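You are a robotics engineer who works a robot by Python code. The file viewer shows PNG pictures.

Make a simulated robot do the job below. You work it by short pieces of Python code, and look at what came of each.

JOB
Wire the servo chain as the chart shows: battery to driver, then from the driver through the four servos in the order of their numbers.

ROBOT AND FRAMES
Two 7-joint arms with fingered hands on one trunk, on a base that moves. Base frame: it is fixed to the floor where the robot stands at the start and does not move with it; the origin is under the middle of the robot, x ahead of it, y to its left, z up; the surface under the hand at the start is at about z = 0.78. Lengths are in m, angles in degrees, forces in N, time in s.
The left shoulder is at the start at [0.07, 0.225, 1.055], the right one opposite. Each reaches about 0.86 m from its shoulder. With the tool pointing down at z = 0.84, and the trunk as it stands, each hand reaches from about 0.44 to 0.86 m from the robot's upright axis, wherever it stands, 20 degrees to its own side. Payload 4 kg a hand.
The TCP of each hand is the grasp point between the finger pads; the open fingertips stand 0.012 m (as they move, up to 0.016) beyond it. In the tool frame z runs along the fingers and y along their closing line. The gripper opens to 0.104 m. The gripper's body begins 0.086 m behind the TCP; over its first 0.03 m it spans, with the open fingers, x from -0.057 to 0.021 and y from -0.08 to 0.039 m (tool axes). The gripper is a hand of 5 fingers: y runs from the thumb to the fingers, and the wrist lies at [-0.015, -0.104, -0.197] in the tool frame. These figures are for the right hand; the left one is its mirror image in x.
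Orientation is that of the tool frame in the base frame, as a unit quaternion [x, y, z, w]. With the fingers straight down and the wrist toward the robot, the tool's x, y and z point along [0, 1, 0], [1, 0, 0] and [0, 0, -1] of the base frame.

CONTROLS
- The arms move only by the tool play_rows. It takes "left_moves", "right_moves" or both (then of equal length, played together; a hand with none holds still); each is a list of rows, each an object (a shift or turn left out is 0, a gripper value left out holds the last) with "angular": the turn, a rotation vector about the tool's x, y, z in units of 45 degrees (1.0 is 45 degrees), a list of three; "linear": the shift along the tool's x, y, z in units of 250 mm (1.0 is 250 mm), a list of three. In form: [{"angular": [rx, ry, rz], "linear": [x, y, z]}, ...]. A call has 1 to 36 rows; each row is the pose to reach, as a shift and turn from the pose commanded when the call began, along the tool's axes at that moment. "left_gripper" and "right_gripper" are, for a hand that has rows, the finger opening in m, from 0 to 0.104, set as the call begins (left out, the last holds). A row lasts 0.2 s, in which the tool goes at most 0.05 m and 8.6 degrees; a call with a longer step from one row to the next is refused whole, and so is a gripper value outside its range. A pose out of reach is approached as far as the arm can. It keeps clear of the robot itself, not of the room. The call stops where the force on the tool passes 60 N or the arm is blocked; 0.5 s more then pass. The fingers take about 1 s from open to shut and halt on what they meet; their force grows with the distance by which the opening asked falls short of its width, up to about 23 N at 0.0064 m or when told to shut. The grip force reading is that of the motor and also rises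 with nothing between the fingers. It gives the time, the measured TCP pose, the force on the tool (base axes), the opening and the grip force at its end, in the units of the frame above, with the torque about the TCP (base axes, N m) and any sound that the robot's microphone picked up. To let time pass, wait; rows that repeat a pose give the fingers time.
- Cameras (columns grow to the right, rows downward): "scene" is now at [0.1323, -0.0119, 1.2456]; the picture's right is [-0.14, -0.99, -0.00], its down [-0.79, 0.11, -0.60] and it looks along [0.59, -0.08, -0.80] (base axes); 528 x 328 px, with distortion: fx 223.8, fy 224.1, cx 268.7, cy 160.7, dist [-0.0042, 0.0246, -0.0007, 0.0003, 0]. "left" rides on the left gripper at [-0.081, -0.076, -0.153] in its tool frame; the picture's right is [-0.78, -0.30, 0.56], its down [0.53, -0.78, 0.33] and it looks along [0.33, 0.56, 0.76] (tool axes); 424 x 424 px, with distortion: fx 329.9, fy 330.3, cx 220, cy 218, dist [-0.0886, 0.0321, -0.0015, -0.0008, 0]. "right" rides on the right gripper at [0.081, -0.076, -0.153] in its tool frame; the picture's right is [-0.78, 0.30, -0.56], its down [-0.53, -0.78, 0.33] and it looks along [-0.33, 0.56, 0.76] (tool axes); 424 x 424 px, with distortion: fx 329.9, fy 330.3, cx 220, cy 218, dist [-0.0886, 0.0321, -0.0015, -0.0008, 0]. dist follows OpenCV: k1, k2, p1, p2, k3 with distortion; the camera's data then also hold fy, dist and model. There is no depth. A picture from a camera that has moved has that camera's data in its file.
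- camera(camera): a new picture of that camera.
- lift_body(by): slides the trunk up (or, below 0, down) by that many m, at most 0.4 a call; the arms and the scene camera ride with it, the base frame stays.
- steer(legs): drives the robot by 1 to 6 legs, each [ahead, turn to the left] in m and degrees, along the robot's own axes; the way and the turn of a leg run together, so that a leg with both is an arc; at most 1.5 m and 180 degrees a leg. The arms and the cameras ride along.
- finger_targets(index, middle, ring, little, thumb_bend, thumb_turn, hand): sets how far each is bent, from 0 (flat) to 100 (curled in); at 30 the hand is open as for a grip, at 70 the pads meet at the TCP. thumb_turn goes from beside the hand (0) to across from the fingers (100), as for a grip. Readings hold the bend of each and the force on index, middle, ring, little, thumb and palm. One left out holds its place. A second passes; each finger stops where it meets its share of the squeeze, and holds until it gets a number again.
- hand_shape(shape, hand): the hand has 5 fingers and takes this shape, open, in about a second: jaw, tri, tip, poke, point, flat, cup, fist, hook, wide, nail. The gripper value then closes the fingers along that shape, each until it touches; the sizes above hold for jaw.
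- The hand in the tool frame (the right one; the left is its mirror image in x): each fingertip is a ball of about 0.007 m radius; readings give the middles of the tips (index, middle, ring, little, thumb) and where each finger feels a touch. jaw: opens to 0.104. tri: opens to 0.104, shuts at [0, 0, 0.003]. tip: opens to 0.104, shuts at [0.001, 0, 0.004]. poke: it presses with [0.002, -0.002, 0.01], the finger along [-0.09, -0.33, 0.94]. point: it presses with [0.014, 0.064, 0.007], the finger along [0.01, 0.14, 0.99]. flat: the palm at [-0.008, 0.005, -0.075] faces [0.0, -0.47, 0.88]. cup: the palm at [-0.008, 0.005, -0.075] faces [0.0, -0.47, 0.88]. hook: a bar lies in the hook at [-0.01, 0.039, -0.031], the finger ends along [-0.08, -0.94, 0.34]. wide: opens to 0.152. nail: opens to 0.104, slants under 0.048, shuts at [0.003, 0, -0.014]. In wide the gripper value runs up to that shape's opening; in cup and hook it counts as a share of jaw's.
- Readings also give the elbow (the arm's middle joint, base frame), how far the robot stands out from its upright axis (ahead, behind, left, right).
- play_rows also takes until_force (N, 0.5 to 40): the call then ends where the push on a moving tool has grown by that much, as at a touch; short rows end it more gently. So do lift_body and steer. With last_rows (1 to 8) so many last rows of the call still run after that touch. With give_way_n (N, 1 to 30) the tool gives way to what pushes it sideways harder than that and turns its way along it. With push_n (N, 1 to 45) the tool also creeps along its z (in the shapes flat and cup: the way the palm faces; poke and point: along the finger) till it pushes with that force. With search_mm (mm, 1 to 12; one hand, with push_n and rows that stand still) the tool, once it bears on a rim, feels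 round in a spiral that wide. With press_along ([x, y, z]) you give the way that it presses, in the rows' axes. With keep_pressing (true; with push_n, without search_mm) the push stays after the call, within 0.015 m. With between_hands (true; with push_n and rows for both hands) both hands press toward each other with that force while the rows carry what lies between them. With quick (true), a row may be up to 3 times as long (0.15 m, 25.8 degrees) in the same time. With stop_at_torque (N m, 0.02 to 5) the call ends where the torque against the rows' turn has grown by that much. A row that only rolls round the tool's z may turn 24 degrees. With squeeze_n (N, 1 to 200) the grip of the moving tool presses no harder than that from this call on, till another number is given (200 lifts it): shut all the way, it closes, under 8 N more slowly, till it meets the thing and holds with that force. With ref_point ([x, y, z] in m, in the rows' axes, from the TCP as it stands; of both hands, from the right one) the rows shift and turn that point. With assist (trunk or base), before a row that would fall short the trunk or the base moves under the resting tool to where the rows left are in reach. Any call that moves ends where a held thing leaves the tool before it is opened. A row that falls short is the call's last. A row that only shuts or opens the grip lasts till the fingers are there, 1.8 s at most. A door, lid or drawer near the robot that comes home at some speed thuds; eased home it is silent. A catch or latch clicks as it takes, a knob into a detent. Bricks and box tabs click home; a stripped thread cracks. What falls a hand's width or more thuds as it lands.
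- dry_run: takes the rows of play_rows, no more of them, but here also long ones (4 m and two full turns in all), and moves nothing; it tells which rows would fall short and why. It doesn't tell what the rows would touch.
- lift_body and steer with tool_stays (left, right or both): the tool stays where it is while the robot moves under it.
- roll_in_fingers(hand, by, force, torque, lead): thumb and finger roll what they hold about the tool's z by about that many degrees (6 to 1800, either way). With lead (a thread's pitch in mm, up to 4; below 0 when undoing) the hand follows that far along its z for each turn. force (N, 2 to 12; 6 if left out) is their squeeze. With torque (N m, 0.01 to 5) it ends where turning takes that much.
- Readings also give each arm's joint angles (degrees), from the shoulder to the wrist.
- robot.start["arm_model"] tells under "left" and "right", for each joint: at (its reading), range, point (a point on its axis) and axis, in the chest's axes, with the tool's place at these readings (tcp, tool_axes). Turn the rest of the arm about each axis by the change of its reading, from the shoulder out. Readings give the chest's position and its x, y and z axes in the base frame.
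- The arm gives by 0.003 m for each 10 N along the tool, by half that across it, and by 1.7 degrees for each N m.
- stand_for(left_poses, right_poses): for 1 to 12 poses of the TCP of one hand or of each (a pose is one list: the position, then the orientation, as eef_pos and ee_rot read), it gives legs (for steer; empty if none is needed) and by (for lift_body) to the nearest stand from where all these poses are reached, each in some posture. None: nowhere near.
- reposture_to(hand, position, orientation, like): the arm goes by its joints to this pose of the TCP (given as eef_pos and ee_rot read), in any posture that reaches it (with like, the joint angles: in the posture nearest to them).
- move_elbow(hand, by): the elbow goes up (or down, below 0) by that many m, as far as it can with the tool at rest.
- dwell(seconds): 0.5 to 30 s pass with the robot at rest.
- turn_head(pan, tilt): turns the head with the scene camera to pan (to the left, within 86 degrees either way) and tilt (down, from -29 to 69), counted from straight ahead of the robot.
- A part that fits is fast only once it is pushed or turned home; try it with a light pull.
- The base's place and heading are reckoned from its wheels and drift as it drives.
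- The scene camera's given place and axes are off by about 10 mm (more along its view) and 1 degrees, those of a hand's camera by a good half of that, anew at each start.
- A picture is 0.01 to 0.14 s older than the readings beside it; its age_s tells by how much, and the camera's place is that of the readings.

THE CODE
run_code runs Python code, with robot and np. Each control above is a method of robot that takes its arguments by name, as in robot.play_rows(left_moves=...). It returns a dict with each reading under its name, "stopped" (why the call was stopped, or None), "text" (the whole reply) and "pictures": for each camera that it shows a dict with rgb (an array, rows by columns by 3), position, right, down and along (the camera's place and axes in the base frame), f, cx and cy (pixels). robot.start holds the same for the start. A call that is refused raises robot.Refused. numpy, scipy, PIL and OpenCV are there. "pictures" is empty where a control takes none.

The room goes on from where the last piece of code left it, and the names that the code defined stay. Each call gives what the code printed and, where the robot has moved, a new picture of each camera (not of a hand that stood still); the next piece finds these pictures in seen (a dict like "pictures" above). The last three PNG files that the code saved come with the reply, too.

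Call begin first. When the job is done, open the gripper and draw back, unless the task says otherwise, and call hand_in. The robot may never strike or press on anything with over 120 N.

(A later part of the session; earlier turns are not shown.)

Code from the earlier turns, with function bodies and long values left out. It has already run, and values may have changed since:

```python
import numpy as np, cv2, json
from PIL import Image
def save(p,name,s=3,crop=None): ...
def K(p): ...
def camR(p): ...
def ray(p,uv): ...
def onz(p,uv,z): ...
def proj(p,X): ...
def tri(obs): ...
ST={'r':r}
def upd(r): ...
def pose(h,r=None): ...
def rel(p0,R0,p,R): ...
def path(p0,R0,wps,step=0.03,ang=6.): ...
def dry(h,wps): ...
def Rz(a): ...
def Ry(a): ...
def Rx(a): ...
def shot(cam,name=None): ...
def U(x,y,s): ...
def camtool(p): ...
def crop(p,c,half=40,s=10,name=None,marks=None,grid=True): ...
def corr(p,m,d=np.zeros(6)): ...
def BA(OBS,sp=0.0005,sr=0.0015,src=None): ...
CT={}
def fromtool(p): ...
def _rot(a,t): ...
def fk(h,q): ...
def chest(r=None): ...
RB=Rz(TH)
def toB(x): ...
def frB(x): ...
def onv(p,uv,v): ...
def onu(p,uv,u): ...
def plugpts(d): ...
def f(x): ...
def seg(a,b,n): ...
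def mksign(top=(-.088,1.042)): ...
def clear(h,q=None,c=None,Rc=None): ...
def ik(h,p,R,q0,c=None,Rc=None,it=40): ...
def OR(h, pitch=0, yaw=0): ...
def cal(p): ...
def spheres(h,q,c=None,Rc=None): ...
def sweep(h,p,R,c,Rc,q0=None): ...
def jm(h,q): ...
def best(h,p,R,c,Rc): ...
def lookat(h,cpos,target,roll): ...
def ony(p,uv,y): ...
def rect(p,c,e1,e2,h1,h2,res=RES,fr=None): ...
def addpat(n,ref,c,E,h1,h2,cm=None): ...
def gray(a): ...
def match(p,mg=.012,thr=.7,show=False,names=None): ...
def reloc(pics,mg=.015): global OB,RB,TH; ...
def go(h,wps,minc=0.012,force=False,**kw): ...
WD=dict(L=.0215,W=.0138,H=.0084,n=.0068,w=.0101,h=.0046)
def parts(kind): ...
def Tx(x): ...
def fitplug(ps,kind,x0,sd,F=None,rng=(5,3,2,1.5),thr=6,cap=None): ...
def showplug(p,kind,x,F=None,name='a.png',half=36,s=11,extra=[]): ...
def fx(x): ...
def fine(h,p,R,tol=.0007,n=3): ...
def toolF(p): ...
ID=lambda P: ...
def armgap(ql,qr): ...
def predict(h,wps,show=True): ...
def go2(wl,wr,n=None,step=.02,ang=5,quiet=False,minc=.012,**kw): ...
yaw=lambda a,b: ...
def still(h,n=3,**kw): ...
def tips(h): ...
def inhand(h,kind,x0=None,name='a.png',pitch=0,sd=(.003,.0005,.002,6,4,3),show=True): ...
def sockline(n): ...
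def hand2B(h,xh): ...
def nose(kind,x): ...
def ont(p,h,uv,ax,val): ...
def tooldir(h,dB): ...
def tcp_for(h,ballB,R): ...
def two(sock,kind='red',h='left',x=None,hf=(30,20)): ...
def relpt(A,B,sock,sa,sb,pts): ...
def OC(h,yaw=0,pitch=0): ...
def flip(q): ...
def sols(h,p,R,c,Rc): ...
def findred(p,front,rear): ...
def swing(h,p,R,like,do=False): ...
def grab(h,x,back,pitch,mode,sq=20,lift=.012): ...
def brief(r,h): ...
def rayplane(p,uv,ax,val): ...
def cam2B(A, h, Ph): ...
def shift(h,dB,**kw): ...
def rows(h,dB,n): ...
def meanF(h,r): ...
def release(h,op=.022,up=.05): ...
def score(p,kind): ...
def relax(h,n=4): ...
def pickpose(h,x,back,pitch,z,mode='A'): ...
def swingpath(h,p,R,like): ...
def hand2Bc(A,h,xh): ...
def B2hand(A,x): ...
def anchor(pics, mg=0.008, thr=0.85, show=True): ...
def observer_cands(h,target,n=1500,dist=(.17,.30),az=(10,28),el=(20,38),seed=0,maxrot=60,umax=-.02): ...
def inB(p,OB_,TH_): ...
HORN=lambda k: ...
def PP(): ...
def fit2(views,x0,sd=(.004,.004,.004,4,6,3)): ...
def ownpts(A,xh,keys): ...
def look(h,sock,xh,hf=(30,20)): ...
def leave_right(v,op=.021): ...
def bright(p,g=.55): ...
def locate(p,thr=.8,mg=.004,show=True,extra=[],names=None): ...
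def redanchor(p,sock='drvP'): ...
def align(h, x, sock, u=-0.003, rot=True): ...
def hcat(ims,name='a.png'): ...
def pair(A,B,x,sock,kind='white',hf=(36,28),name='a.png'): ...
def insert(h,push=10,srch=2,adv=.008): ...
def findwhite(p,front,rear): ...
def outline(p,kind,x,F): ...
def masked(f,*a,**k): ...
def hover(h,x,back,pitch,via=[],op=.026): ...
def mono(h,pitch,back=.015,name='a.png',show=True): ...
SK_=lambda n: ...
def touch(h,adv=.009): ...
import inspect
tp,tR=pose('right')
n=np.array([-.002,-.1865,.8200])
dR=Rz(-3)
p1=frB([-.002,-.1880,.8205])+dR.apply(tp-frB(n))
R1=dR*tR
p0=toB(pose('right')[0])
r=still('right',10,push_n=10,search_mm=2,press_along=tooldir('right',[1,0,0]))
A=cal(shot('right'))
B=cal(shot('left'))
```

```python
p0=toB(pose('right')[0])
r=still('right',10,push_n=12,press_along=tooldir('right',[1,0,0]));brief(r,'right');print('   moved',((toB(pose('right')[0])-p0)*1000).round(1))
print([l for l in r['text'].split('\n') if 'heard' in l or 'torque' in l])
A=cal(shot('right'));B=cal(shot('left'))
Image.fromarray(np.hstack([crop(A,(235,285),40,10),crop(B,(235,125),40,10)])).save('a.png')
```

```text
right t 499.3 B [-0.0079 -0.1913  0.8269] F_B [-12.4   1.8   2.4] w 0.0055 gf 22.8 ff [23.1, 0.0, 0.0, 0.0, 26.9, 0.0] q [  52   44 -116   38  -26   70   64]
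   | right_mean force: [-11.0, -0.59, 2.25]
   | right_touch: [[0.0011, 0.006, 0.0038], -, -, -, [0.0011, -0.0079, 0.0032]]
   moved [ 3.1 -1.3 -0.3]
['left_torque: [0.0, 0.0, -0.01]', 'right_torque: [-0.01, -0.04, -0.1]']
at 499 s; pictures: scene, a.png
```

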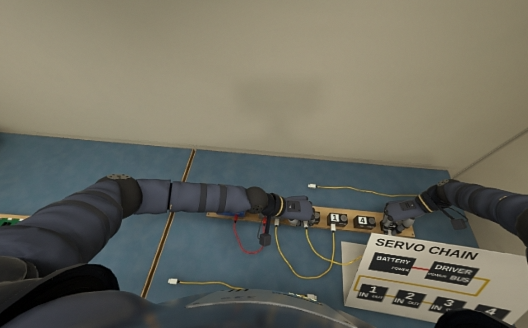

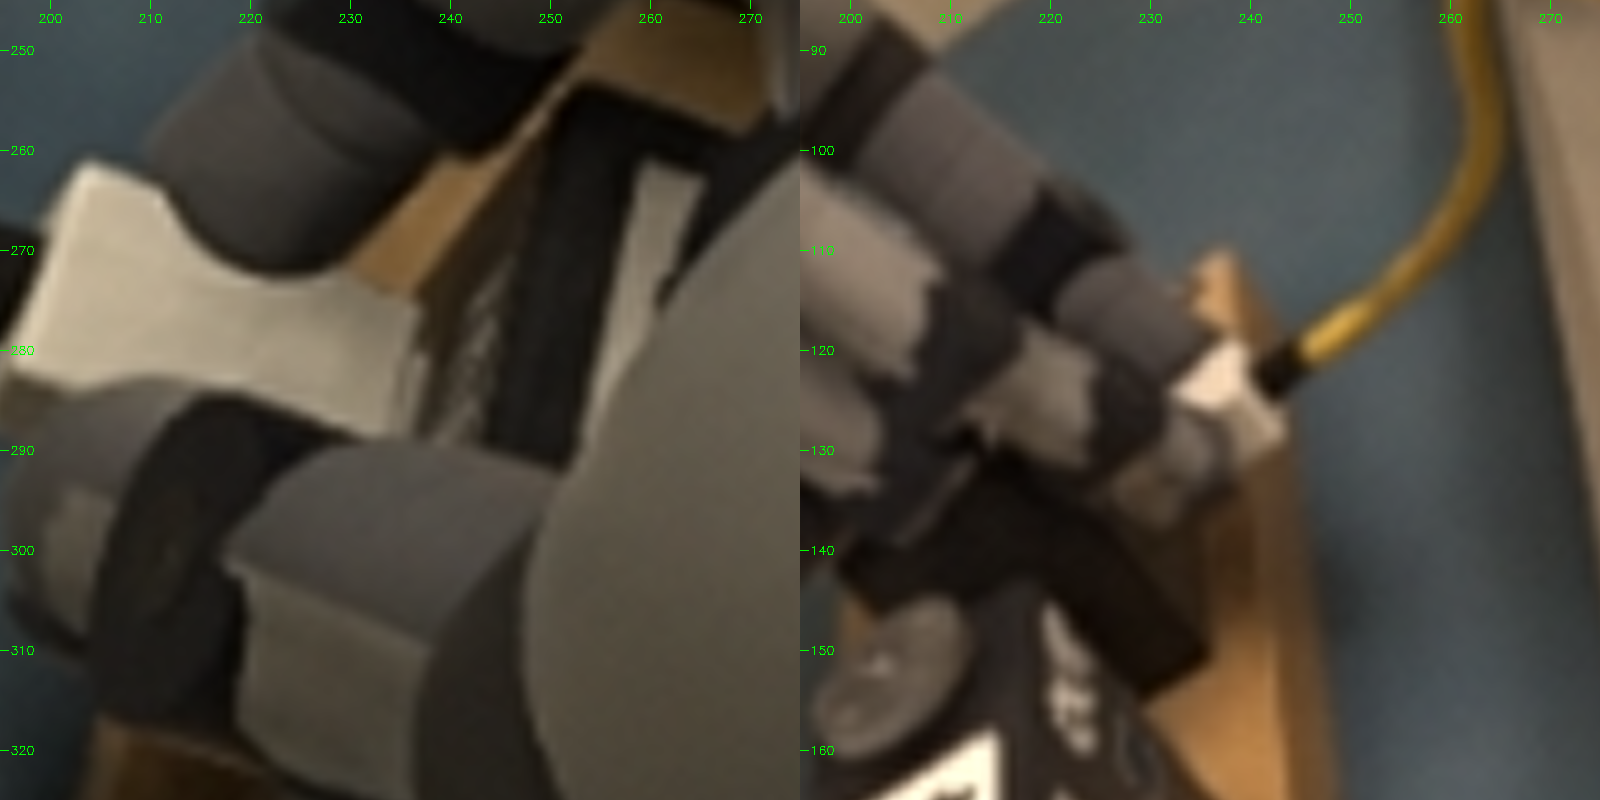

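```python
shift('right',[-.003,0,0],step=.0015)
r=still('right',3);brief(r,'right')
tp,tR=pose('right')
piv=tp+tR.apply([.001,-.001,.0035])
dR=RB*Ry(-4)*RB.inv()
p1=piv+dR.apply(tp-piv);R1=dR*tR
q,e=ik('right',p1,R1,ST['r']['right_joint angles']);print(clear('right',q),e)
print('tool z now',RB.inv().apply(tR.apply([0,0,1])),'new',RB.inv().apply(R1.apply([0,0,1])))
```

```text
right t 500.9 B [-0.0082 -0.1907  0.8282] F_B [-7.6  0.4  0. ] w 0.0055 gf 22.9 ff [22.0, 0.1, 0.0, 0.1, 26.2, 0.0] q [  53   44 -116   40  -26   70   65]
   | right_mean force: [-7.38, -0.61, -0.43]
   | right_touch: [[0.0016, 0.0061, 0.0045], -, -, -, [0.0003, -0.0075, 0.0035]]
{'upper': 0.162, 'fore': 0.061, 'wrist': 0.116, 'cam': 0.029, 'stalk': 0.051, 'palm': 0.106, 'fing': 0.072, 'wallR': 0.172, 'table': 0.178} 1.8084969070830266e-05
tool z now [-0.3666  0.0257 -0.93  ] new [-0.3008  0.0257 -0.9533]
at 501 s; pictures: scene
```

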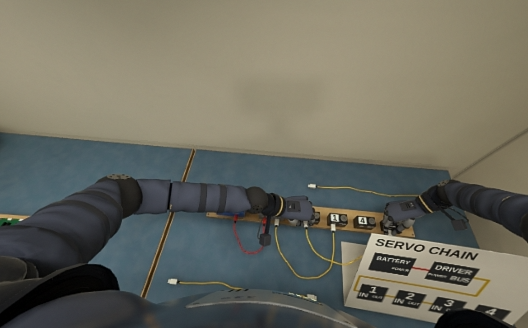

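```python
dR=RB*Ry(-5)*RB.inv()
p1=piv+dR.apply(tp-piv)+RB.apply([-.0015,0,-.0005]);R1=dR*tR
r=go('right',[(p1,R1)],step=.002,ang=1.2);brief(r,'right')
p0=toB(pose('right')[0])
r=still('right',12,push_n=13,press_along=tooldir('right',[1,0,0]));brief(r,'right');print('   moved',((toB(pose('right')[0])-p0)*1000).round(1))
print([l for l in r['text'].split('\n') if 'heard' in l or 'torque' in l])
A=cal(shot('right'));B=cal(shot('left'))
Image.fromarray(np.hstack([crop(A,(235,285),40,10),crop(B,(235,125),40,10)])).save('a.png')
```

```text
right t 502.2 B [-0.0119 -0.1914  0.8258] F_B [-5.6 -0.5  0.4] w 0.0055 gf 23.0 ff [22.2, 0.0, 0.0, 0.0, 23.9, 0.0] q [  53   49 -115   48  -27   62   62]
   | right_touch: [[0.0013, 0.0056, 0.0036], -, -, -, [-0.0014, -0.0074, 0.0034]]
   | heard: snap
   err [-1.8547 -0.963  -2.0853] 0.36
   clear {'fore': 0.058, 'cam': 0.026, 'stalk': 0.048}
right t 502.2 B [-0.0119 -0.1914  0.8258] F_B [-5.6 -0.5  0.4] w 0.0055 gf 23.0 ff [22.2, 0.0, 0.0, 0.0, 23.9, 0.0] q [  53   49 -115   48  -27   62   62]
   | right_touch: [[0.0013, 0.0056, 0.0036], -, -, -, [-0.0014, -0.0074, 0.0034]]
   | heard: snap
right t 505.1 B [-0.0087 -0.1906  0.8269] F_B [-14.    0.9   1. ] w 0.0053 gf 22.9 ff [22.7, 0.1, 0.0, 0.1, 27.8, 0.1] q [  53   48 -115   46  -27   64   62]
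   | right_mean force: [-11.31, -1.83, 1.77]
   | right_touch: [[0.0013, 0.0047, 0.0033], -, -, -, [0.0008, -0.0097, 0.0023]]
   moved [3.2 0.9 1.1]
['left_torque: [0.0, 0.03, 0.0]', 'right_torque: [-0.03, -0.09, -0.17]']
at 505 s; pictures: scene, right, a.png
```

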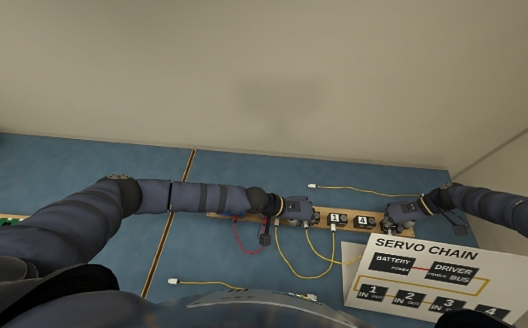

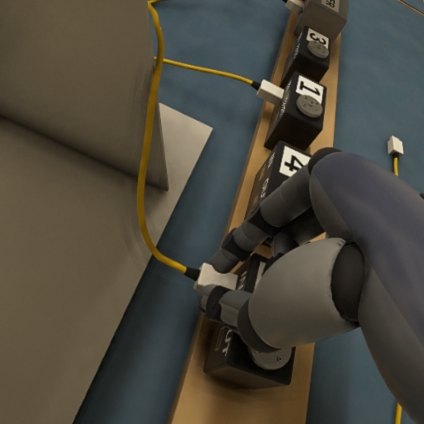

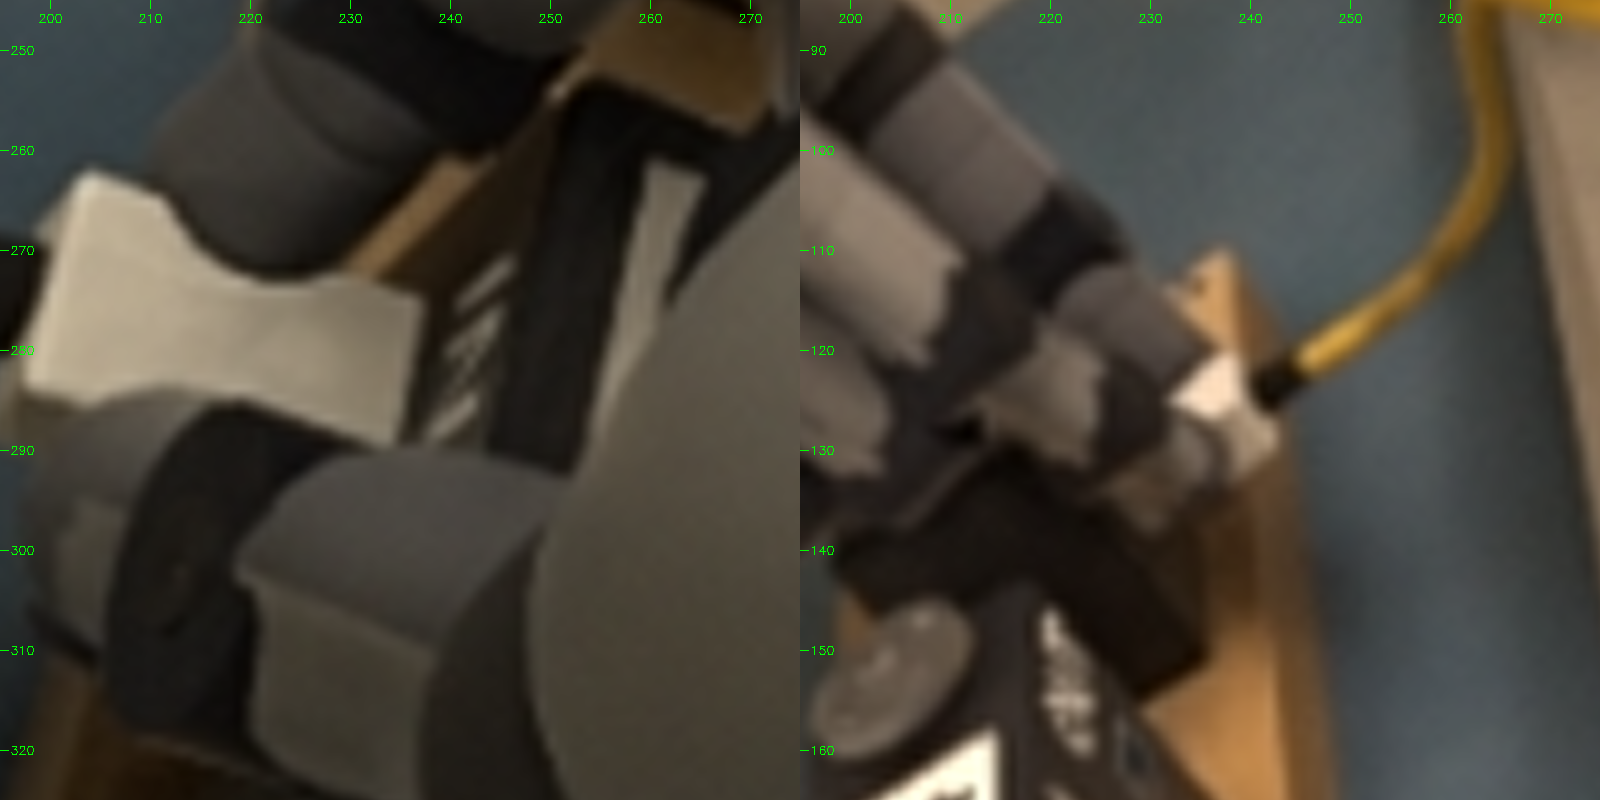

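```python
leave_right(-.1900)
A=cal(shot('right'));B=cal(shot('left'))
Image.fromarray(np.hstack([A['rgb'],B['rgb']])).resize((1696,848),Image.LANCZOS).save('a.png')
```

```text
F [ 1.4 -0.5 -2.7] [-0.0105 -0.1915  0.8259]
right t 512.9 B [-0.0105 -0.1912  0.826 ] F_B [-0.5 -0.5  0.1] w 0.0204 gf 0.1 ff [0.1, 0.1, 0.1, 0.0, 0.6, 0.1] q [  53   49 -114   48  -27   62   62]
   | right_mean force: [-0.49, -0.03, 0.5]
   | right_touch: [-, -, -, -, [-0.0074, -0.028, -0.0175]]
right t 515.0 B [-0.0137 -0.1901  0.8607] F_B [-0.4 -0.4  1.6] w 0.0216 gf 0.1 ff [0.0, 0.0, 0.0, 0.0, 0.0, 0.1] q [  59   50 -118   52  -31   67   69]
   err [0.83   0.0135 0.7079] 0.17
   clear {'cam': 0.039, 'stalk': 0.056}
right t 516.7 B [-0.0085 -0.1889  0.94  ] F_B [0.2 0.1 1. ] w 0.0216 gf 0.0 ff [0.0, 0.0, 0.1, 0.0, 0.0, 0.1] q [  71   60 -119   69  -38   68   80]
   err [1.2934 1.311  0.0079] 0.17
at 517 s; pictures: scene, right, a.png
```

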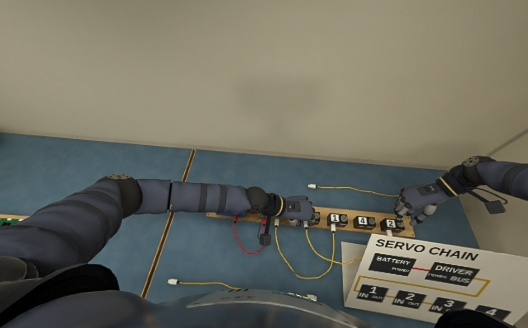

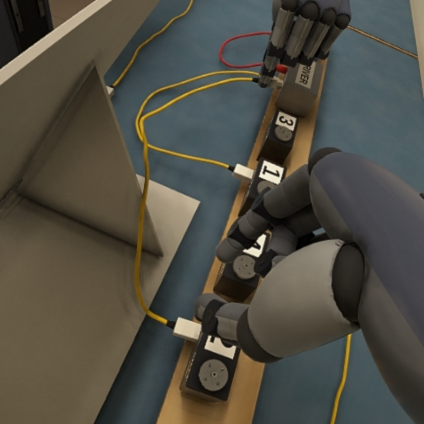

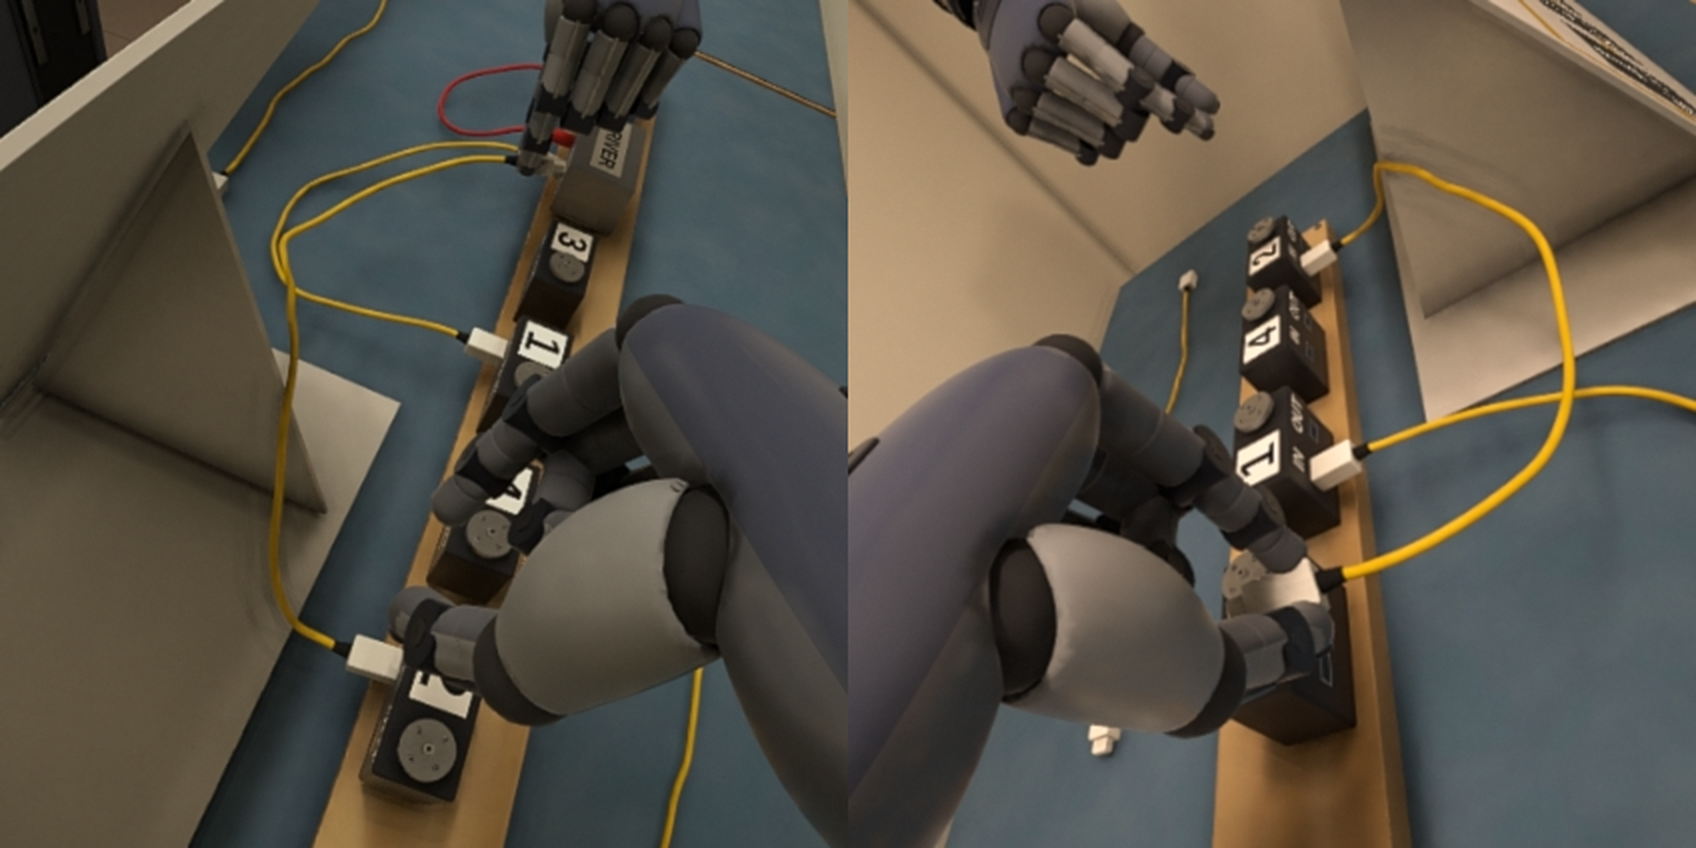

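```python
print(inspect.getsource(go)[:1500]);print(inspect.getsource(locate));print(WD)
pl=frB([-.035,-.028,.865]);Rl=OR('left',15,0)
q,e=ik('left',pl,Rl,ST['r']['left_joint angles']);print(q.round(),e,clear('left',q),armgap(q,ST['r']['right_joint angles']))
C=observer_cands('right',[-.01,-.029,.822],n=2500,dist=(.16,.28),az=(5,28),el=(20,45),umax=.02)
A=cal(shot('left'));crop(A,(215,295),45,10,'a.png');
```

```text
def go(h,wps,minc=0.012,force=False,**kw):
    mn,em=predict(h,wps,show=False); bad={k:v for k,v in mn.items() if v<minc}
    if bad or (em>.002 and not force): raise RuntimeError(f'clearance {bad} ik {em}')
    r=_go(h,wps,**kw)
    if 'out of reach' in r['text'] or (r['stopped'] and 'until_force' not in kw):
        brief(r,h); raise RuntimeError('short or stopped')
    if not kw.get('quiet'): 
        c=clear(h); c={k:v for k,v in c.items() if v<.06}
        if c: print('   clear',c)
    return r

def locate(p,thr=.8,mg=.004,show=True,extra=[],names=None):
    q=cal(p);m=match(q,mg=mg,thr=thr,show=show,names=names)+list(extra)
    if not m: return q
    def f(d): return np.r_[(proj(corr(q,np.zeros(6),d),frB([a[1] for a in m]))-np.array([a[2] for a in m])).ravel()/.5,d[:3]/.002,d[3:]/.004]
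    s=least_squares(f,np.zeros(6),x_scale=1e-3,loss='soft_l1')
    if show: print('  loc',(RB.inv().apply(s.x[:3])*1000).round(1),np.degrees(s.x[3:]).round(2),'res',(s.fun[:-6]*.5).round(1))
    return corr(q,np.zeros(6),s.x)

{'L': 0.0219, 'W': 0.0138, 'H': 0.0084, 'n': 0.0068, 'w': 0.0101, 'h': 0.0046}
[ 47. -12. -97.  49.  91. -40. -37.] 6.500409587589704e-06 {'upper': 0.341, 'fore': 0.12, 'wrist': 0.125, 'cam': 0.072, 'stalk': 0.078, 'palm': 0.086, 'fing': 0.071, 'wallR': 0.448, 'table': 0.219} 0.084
at 517 s; pictures: a.png
```

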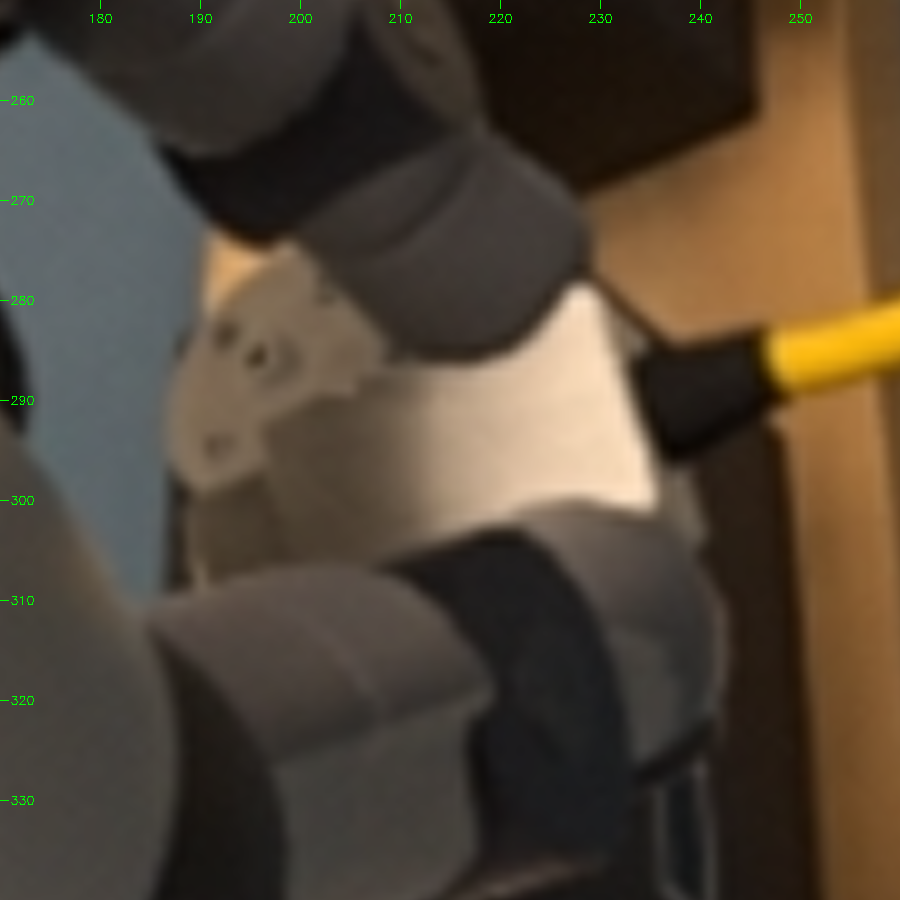

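```python
r=go('left',[(frB([-.033,.03,.888]),OR('left',15,0)),(frB([-.033,-.026,.88]),OR('left',15,0)),(frB([-.033,-.026,.852]),OR('left',15,0))],step=.012,ang=3,until_force=4)
A=cal(shot('left'));B=cal(shot('right'))
Image.fromarray(np.hstack([A['rgb'],B['rgb']])).resize((1696,848),Image.LANCZOS).save('a.png')
```

```text
left t 523.4 B [-0.0341 -0.0271  0.8522] F_B [-0.4  1.  -0.7] w 0.0039 gf 10.7 ff [11.0, 0.0, 0.0, 0.0, 11.1, 0.1] q [ 44 -13 -92  46  88 -42 -41]
   | left_touch: [[-0.0032, 0.0038, 0.0039], -, -, -, [-0.0019, -0.0096, 0.0037]]
   err [-0.945  -1.2018  0.2079] 0.16
at 523 s; pictures: scene, left, a.png
```

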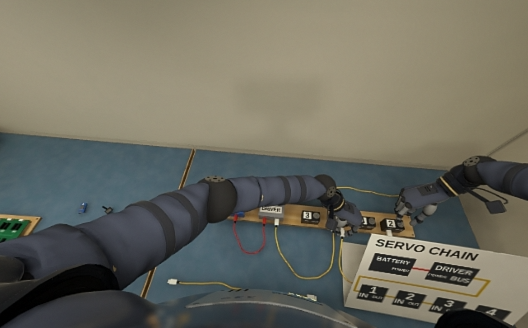

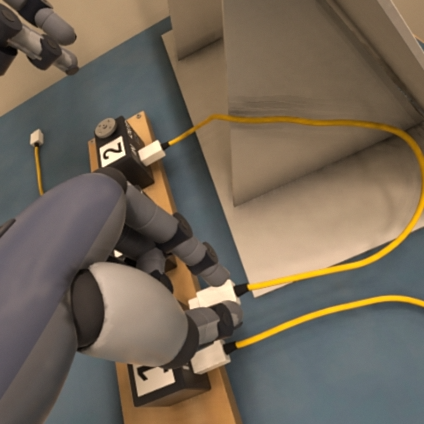

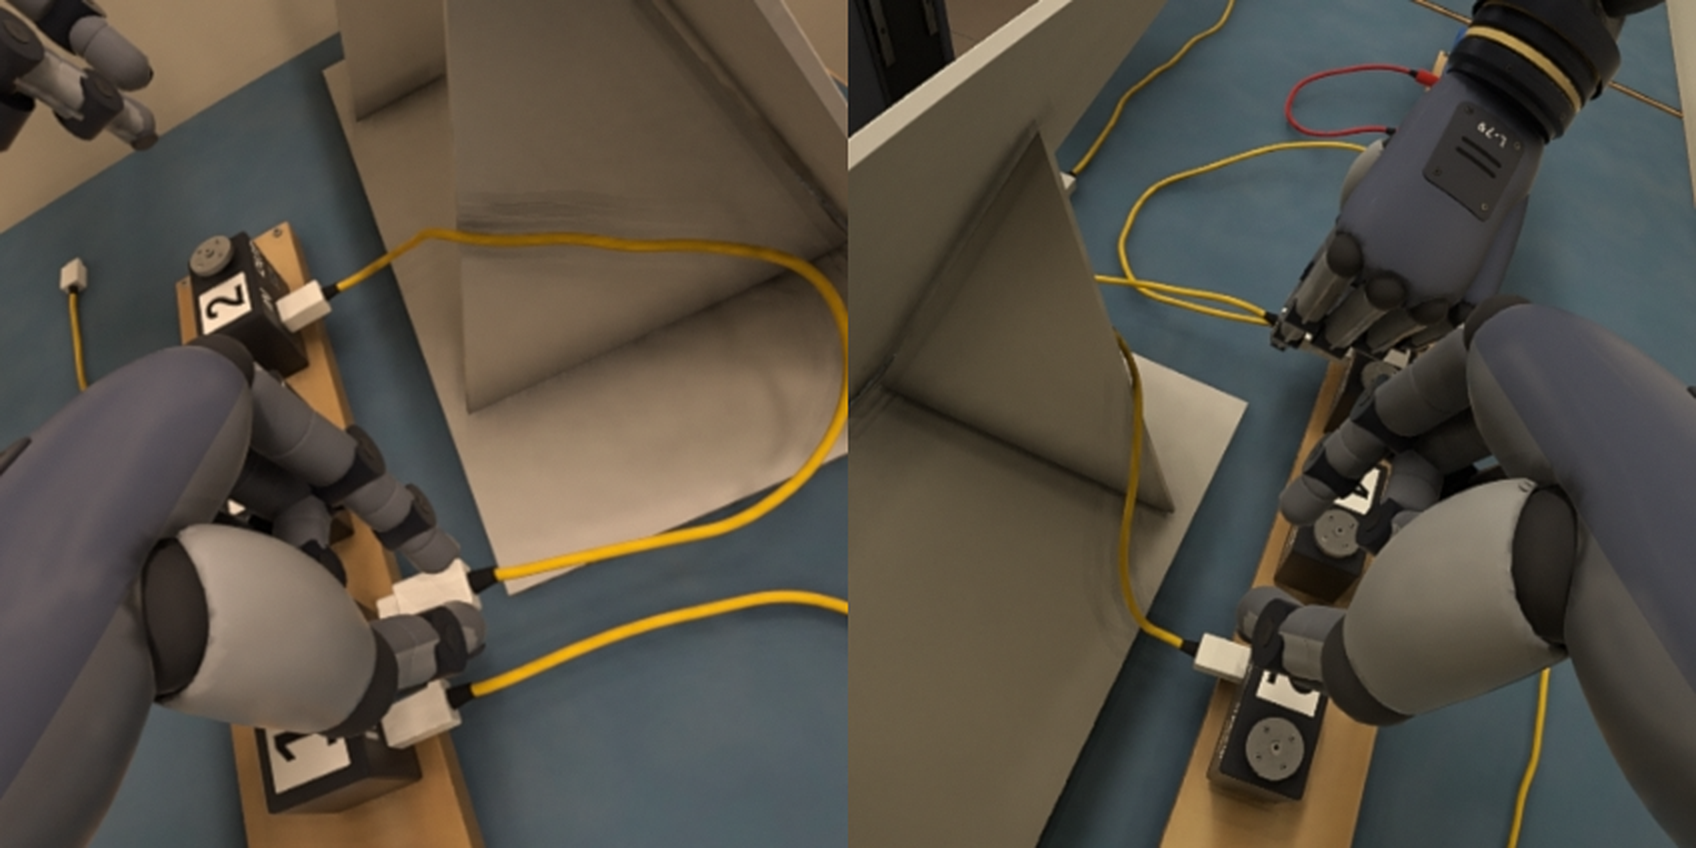

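```python
def scan_obs(h,target,us,vs,zs,leans,rolls,yaws,minc=.018,ming=.025):
    s=1 if h=='right' else -1;out=[];q0=ST['r'][h+'_joint angles'];c,Rc_=CT[h];o='left' if h=='right' else 'right'
    import itertools
    for u,v,z,le,ro,ya in itertools.product(us,vs,zs,leans,rolls,yaws):
        R=RB*Rx(s*ro)*RB.inv()*OR(h,le,ya);p=frB([u,v,z]);cp=p+R.apply(c)
        d=toB(cp)-target;vt=R.inv().apply(frB(target)-cp);vc=Rc_.T@vt;px=vc[:2]/vc[2]*330+[220,218]
        x_=px[0] if h=='right' else 440-px[0]
        if not ((40<px[1]<135 and 40<x_<380) or (40<px[1]<250 and 40<x_<195)): continue
        lows=toB(p+R.apply(np.array([[0,0,.012],[0,.02,.012],[0,-.02,.012],[-.027,0,.004],[-.045,.02,-.04],[0,-.045,-.02],[0,-.07,-.07],[0,.045,-.03]])*[s,1,1]))
        if any(l[2]<.862 for l in lows): continue
        out.append((np.linalg.norm(d),np.degrees(np.arcsin(d[2]/np.linalg.norm(d))),np.degrees(np.arctan2(-d[0],abs(d[1]))),(u,v,z,le,ro,ya),px,p,R))
    res=[]
    out.sort(key=lambda t:t[0]*(1+t[1]/60)-.002*min(t[2],15))
    for t in out[:400]:
        q,er=ik(h,t[5],t[6],q0,it=30)
        if er>1e-3 or jm(h,q)<5: continue
        cl=clear(h,q);g=armgap(q,ST['r'][o+'_joint angles']) if h=='left' else armgap(ST['r'][o+'_joint angles'],q)
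        if min(cl.values())<minc or g<ming: continue
        res.append(t);print(np.round(t[:3],2),t[3],t[4].round(),min(cl.values()),g)
        if len(res)>=8: break
    return res
C=scan_obs('right',np.array([-.01,-.029,.822]),[-.02,0,.02,.04],[-.22,-.19,-.16,-.13],[.88,.9],[0,8,16,22],[0,10,20,30],[-15,-8,0,8])
```

```text
[ 0.31 32.81  8.96] (0.02, -0.13, 0.9, 0, 30, 8) [146. 240.] 0.029 0.041
[ 0.3  36.65 10.15] (0.04, -0.13, 0.9, 0, 30, -8) [108. 231.] 0.019 0.048
[ 0.3  34.72  7.41] (0.04, -0.13, 0.9, 0, 30, 0) [118. 228.] 0.032 0.047
[ 0.31 33.05  4.54] (0.04, -0.13, 0.9, 0, 30, 8) [129. 226.] 0.046 0.046
[ 0.29 41.56  7.49] (0.04, -0.13, 0.88, 8, 20, -15) [127. 207.] 0.026 0.046
[ 0.29 43.32  8.86] (0.04, -0.13, 0.88, 0, 10, 0) [157. 173.] 0.021 0.037
[ 0.29 40.11  5.18] (0.04, -0.13, 0.88, 8, 20, -8) [140. 204.] 0.036 0.044
[ 0.31 35.53  6.77] (0.02, -0.13, 0.9, 8, 30, 0) [152. 250.] 0.031 0.042
at 523 s; pictures: none, as the robot has not moved
```

```python
t=C[0]
r=go('right',[(frB([.01,-.17,.93]),RB*Rx(12)*RB.inv()*OR('right',12,4)),(t[5],t[6])],step=.015,ang=4)
A=cal(shot('left'));B=cal(shot('right'))
c=proj(B,frB([-.02,-.029,.835]))[0]
Image.fromarray(np.hstack([crop(A,(212,330),55,8),crop(B,c,40,11)])).save('a.png')
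```

```text
right t 526.0 B [ 0.017  -0.1309  0.8987] F_B [-0.4 -0.4  0.5] w 0.0216 gf 0.0 ff [0.0, 0.0, 0.1, 0.0, 0.0, 0.1] q [  48   53 -101   49  -12   80   35]
   err [-2.8589 -1.2805 -1.2921] 0.37
   clear {'fore': 0.05, 'cam': 0.028, 'stalk': 0.048}
at 526 s; pictures: scene, right, a.png
```

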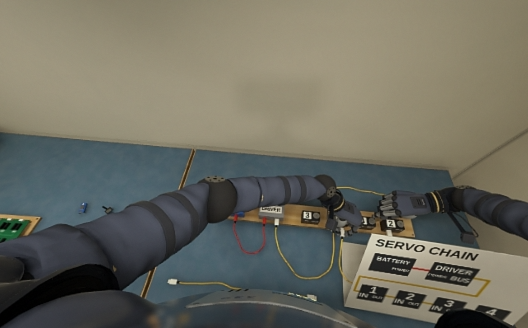

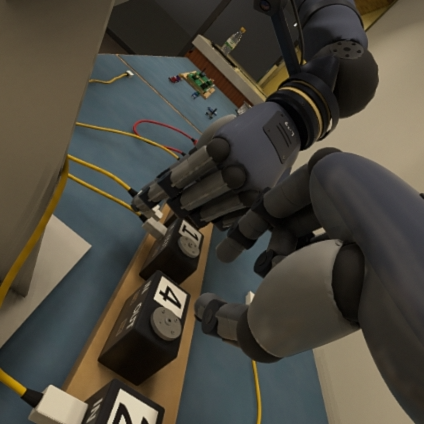

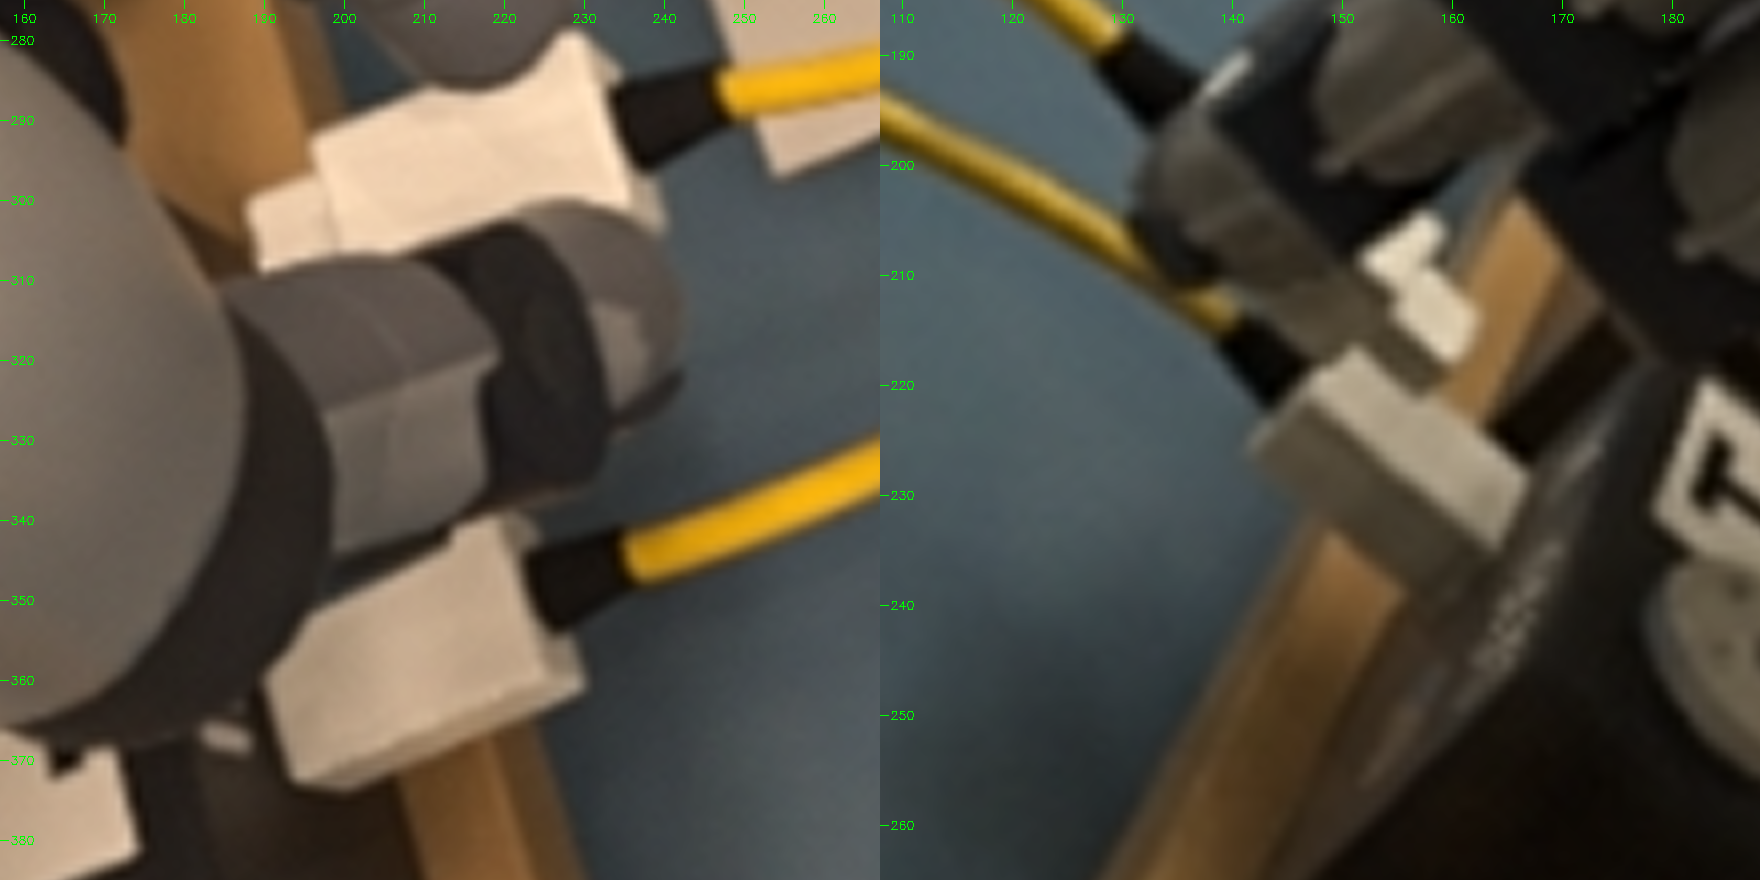

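```python
def anchor(p,sock,pts,show=True):
    P=PP();return locate(p,names=['none'],extra=[(k,P[k]+SK_(sock),np.array(v,float)) for k,v in pts.items()],show=show)
Ar=shot('left');Br=shot('right')
A=anchor(Ar,'I1',dict(FL=(193.5,372),RL=(225,359),bRL=(230,360.5),RR=(218.7,339.5)))
B=anchor(Br,'I1',dict(RL=(151,216.5),RR=(146.8,221),bRR=(141.5,226),FR=(164,235),FL=(167.3,229)))
oA=dict(FR=(196,292.3),RR=(228.7,278.6),bRR=(234.5,284),bRL=(240.5,303.5),nR=(187.6,300.3))
oB=dict(FL=(157.7,204.3),FR=(151.5,208.7),nL=(162.5,213.5),nR=(160,218.3),bnR=(157,220.7))
x=fit2([(A,oA,.5),(B,oB,.7)],np.array([-.018,-.029,.847,0,0,0]),sd=(.004,.004,.004,5,5,3))
print(fx(x),nose('white',x)*1000)
xs=np.r_[SK_('I1'),0,0,0]
def both(A,B,x,xs,cA,cB,hf=(55,40),name='a.png',sock=None):
    ims=[]
    for p,c,f_ in ((A,cA,hf[0]),(B,cB,hf[1])):
        H=[]
        for y in [x]+([xs] if xs is not None else []):
            H+=outline(p,'white',y,frB)[2];t,R=Tx(y);d=WD
            H+=[proj(p,frB(R.apply([[a,b*d['W']/2,d['H']/2] for a,b in((0,1),(0,-1),(-d['L'],-1),(-d['L'],1),(0,1))])+t))]
        if sock: H+=[proj(p,frB(sockline(sock)))]
        ims.append(crop(p,c,f_,440//f_,marks=H))
    hcat(ims,name)
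both(A,B,x,xs,(212,330),(150,220),sock='O1')
```

```text
loc [-1.7  1.5  1.3] [0.04 0.03 0.01] res [-0.3  0.3  0.6  0.2 -0.1  0.   0.  -2.4]

  loc [-0.8 -0.4  0.2] [0.   0.01 0.08] res [-0.5 -1.7 -0.  -0.1  0.1  0.4  0.3  0.4 -0.  -0.2]
  res [-0.1  0.1  1.2 -0.7 -0.1 -2.9  0.9  1.1  0.9 -0.1  3.7  2.7  6.1  5.1  1.8  0.   0.8 -0.2  0.3  0.7]
pos [-23.8 -21.8 846.1] ypr [-2.7  3.   1.2] [-17.0058 -22.1264 845.7549]
at 526 s; pictures: a.png
```

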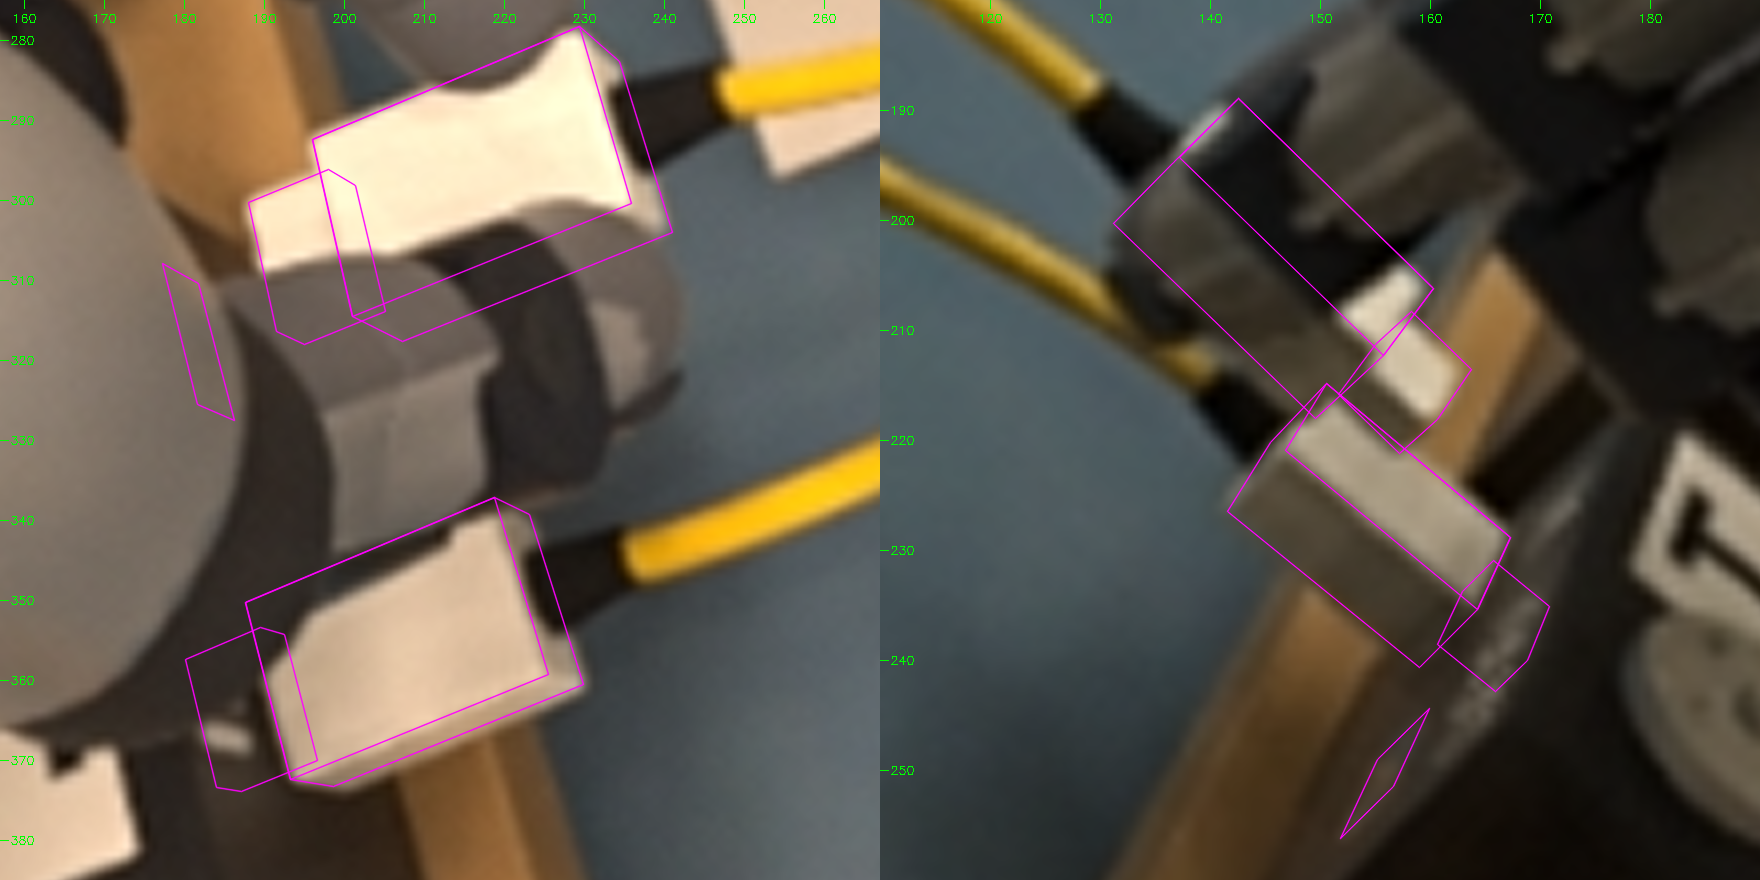

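```python
oB=dict(RR=(137.5,194.3),nL=(162.7,213.5),nR=(160,218.3),bnR=(157,220.7))
x=fit2([(A,oA,.5),(B,oB,.7)],x,sd=(.004,.004,.004,5,5,3));print(fx(x),nose('white',x)*1000)
xh=B2hand(A,x);print('in hand',fx(xh))
p1,R1=align('left',x,'O1',u=-.004);print(toB(p1),RB.inv().apply(R1.apply([0,0,1])))
r=go('left',[(p1+[0,0,.024],R1)],step=.004,ang=1.5,until_force=3)
r=go('left',[(p1,R1)],step=.004,ang=1.5,until_force=2.5)
Ar=shot('left');Br=shot('right')
A=cal(Ar);B=anchor(Br,'I1',dict(RL=(151,216.5),RR=(146.8,221),bRR=(141.5,226),FR=(164,235),FL=(167.3,229)))
x=hand2Bc(A,'left',xh);print(fx(x))
both(A,B,x,xs,(212,330),(150,230),sock='O1')
```

```text
res [-0.3  0.2  0.6 -0.5 -0.2 -2.2  0.2  1.6  0.8  0.  -0.  -0.1  1.7  0.3  0.7  0.2  0.1  1. ]
pos [-23.7 -21.8 846.1] ypr [-3.1  3.9  2.6] [-16.8859 -22.1538 845.6638]
in hand pos [14.8  3.1 -3. ] ypr [ -3.3 -11.2   3.3]
[-0.0213 -0.035   0.8259] [-0.1932 -0.059  -0.9794]
left t 527.4 B [-0.0208 -0.0349  0.8491] F_B [ 0.4 -0.2  0.2] w 0.0039 gf 10.1 ff [11.0, 0.0, 0.0, 0.0, 11.2, 0.0] q [ 43 -12 -92  47  85 -36 -39]
   | left_touch: [[-0.0028, 0.0037, 0.0046], -, -, -, [-0.0027, -0.0108, 0.0041]]
   err [ 0.4782  0.1322 -0.8253] 0.27
left t 528.3 B [-0.0204 -0.0342  0.8378] F_B [0.  0.1 0.5] w 0.0039 gf 10.2 ff [11.0, 0.0, 0.1, 0.0, 11.1, 0.1] q [ 42 -13 -91  44  86 -36 -43]
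   | left_touch: [[-0.0026, 0.0045, 0.0044], -, -, -, [-0.0019, -0.0098, 0.0044]]
   | left hand out of reach, approached as far as the arm can: row 4 (row 4: the arm would meet the robot's body; short by 0.006 m and 0.0 degrees)
   err [ 0.7782  0.9322 11.8747] 0.27
left t 528.3 B [-0.0204 -0.0342  0.8378] F_B [0.  0.1 0.5] w 0.0039 gf 10.2 ff [11.0, 0.0, 0.1, 0.0, 11.1, 0.1] q [ 42 -13 -91  44  86 -36 -43]
   | left_touch: [[-0.0026, 0.0045, 0.0044], -, -, -, [-0.0019, -0.0098, 0.0044]]
   | left hand out of reach, approached as far as the arm can: row 4 (row 4: the arm would meet the robot's body; short by 0.006 m and 0.0 degrees)
Traceback (most recent call last):
  File "code120", line 6, in <module>
    r=go('left',[(p1,R1)],step=.004,ang=1.5,until_force=2.5)
  File "code23", line 14, in go
    brief(r,h); raise RuntimeError('short or stopped')
                ^^^^^^^^^^^^^^^^^^^^^^^^^^^^^^^^^^^^^^
RuntimeError: short or stopped
at 528 s; pictures: scene, left
```

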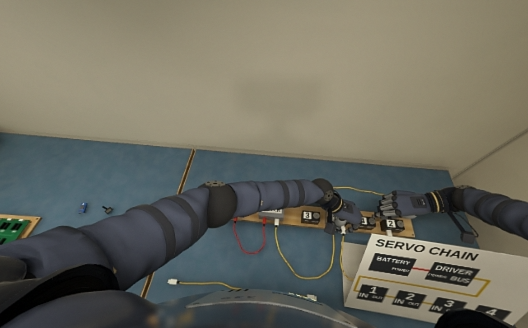

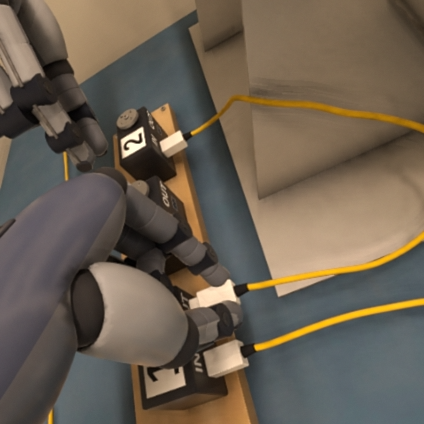

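```python
print(ST['r']['left_elbow'] if 'left_elbow' in ST['r'] else [k for k in ST['r'] if 'elbow' in k])
def dryB(h,dB,n=6):
    r=robot.dry_run(**rows(h,dB,n));print(r['text'][:700])
dryB('left',[.012,0,-.013])
r=upd(robot.move_elbow(hand='left',by=.03));brief(r,'left');print(r['left_elbow'])
dryB('left',[.012,0,-.013])
```

```text
[0.458, 0.0173, 1.1683]
left hand would fall short: row 2, 3, 4, 5, 6 (row 2: the arm would meet the robot's body; short by 0.006 m and 0.0 degrees; the last pose is in reach with the trunk moved by -0.05 m; with assist the robot looks for a place from which the rows are in reach)
left fingertips at the last pose, as now bent (base frame): [[0.589, -0.341, 0.823], [0.61, -0.324, 0.881], [0.627, -0.317, 0.885], [0.639, -0.315, 0.888], [0.586, -0.318, 0.822]]
left t 529.4 B [-0.0205 -0.0355  0.84  ] F_B [ 0.4 -0.3 -1. ] w 0.0039 gf 9.9 ff [11.0, 0.0, 0.1, 0.0, 11.0, 0.0] q [  49  -15 -109   43  108  -28  -45]
   | left_touch: [[-0.0024, 0.0041, 0.0037], -, -, -, [-0.0015, -0.0103, 0.0044]]
[0.4813, 0.014, 1.1933]
left hand would fall short: row 3, 4, 5, 6 (row 3: the arm would meet the robot's body; short by 0.004 m and 0.0 degrees; the last pose is in reach with the trunk moved by -0.05 m; with assist the robot looks for a place from which the rows are in reach)
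left fingertips at the last pose, as now bent (base frame): [[0.589, -0.341, 0.823], [0.61, -0.324, 0.882], [0.627, -0.317, 0.885], [0.639, -0.315, 0.888], [0.586, -0.318, 0.822]]
at 529 s; pictures: scene
```

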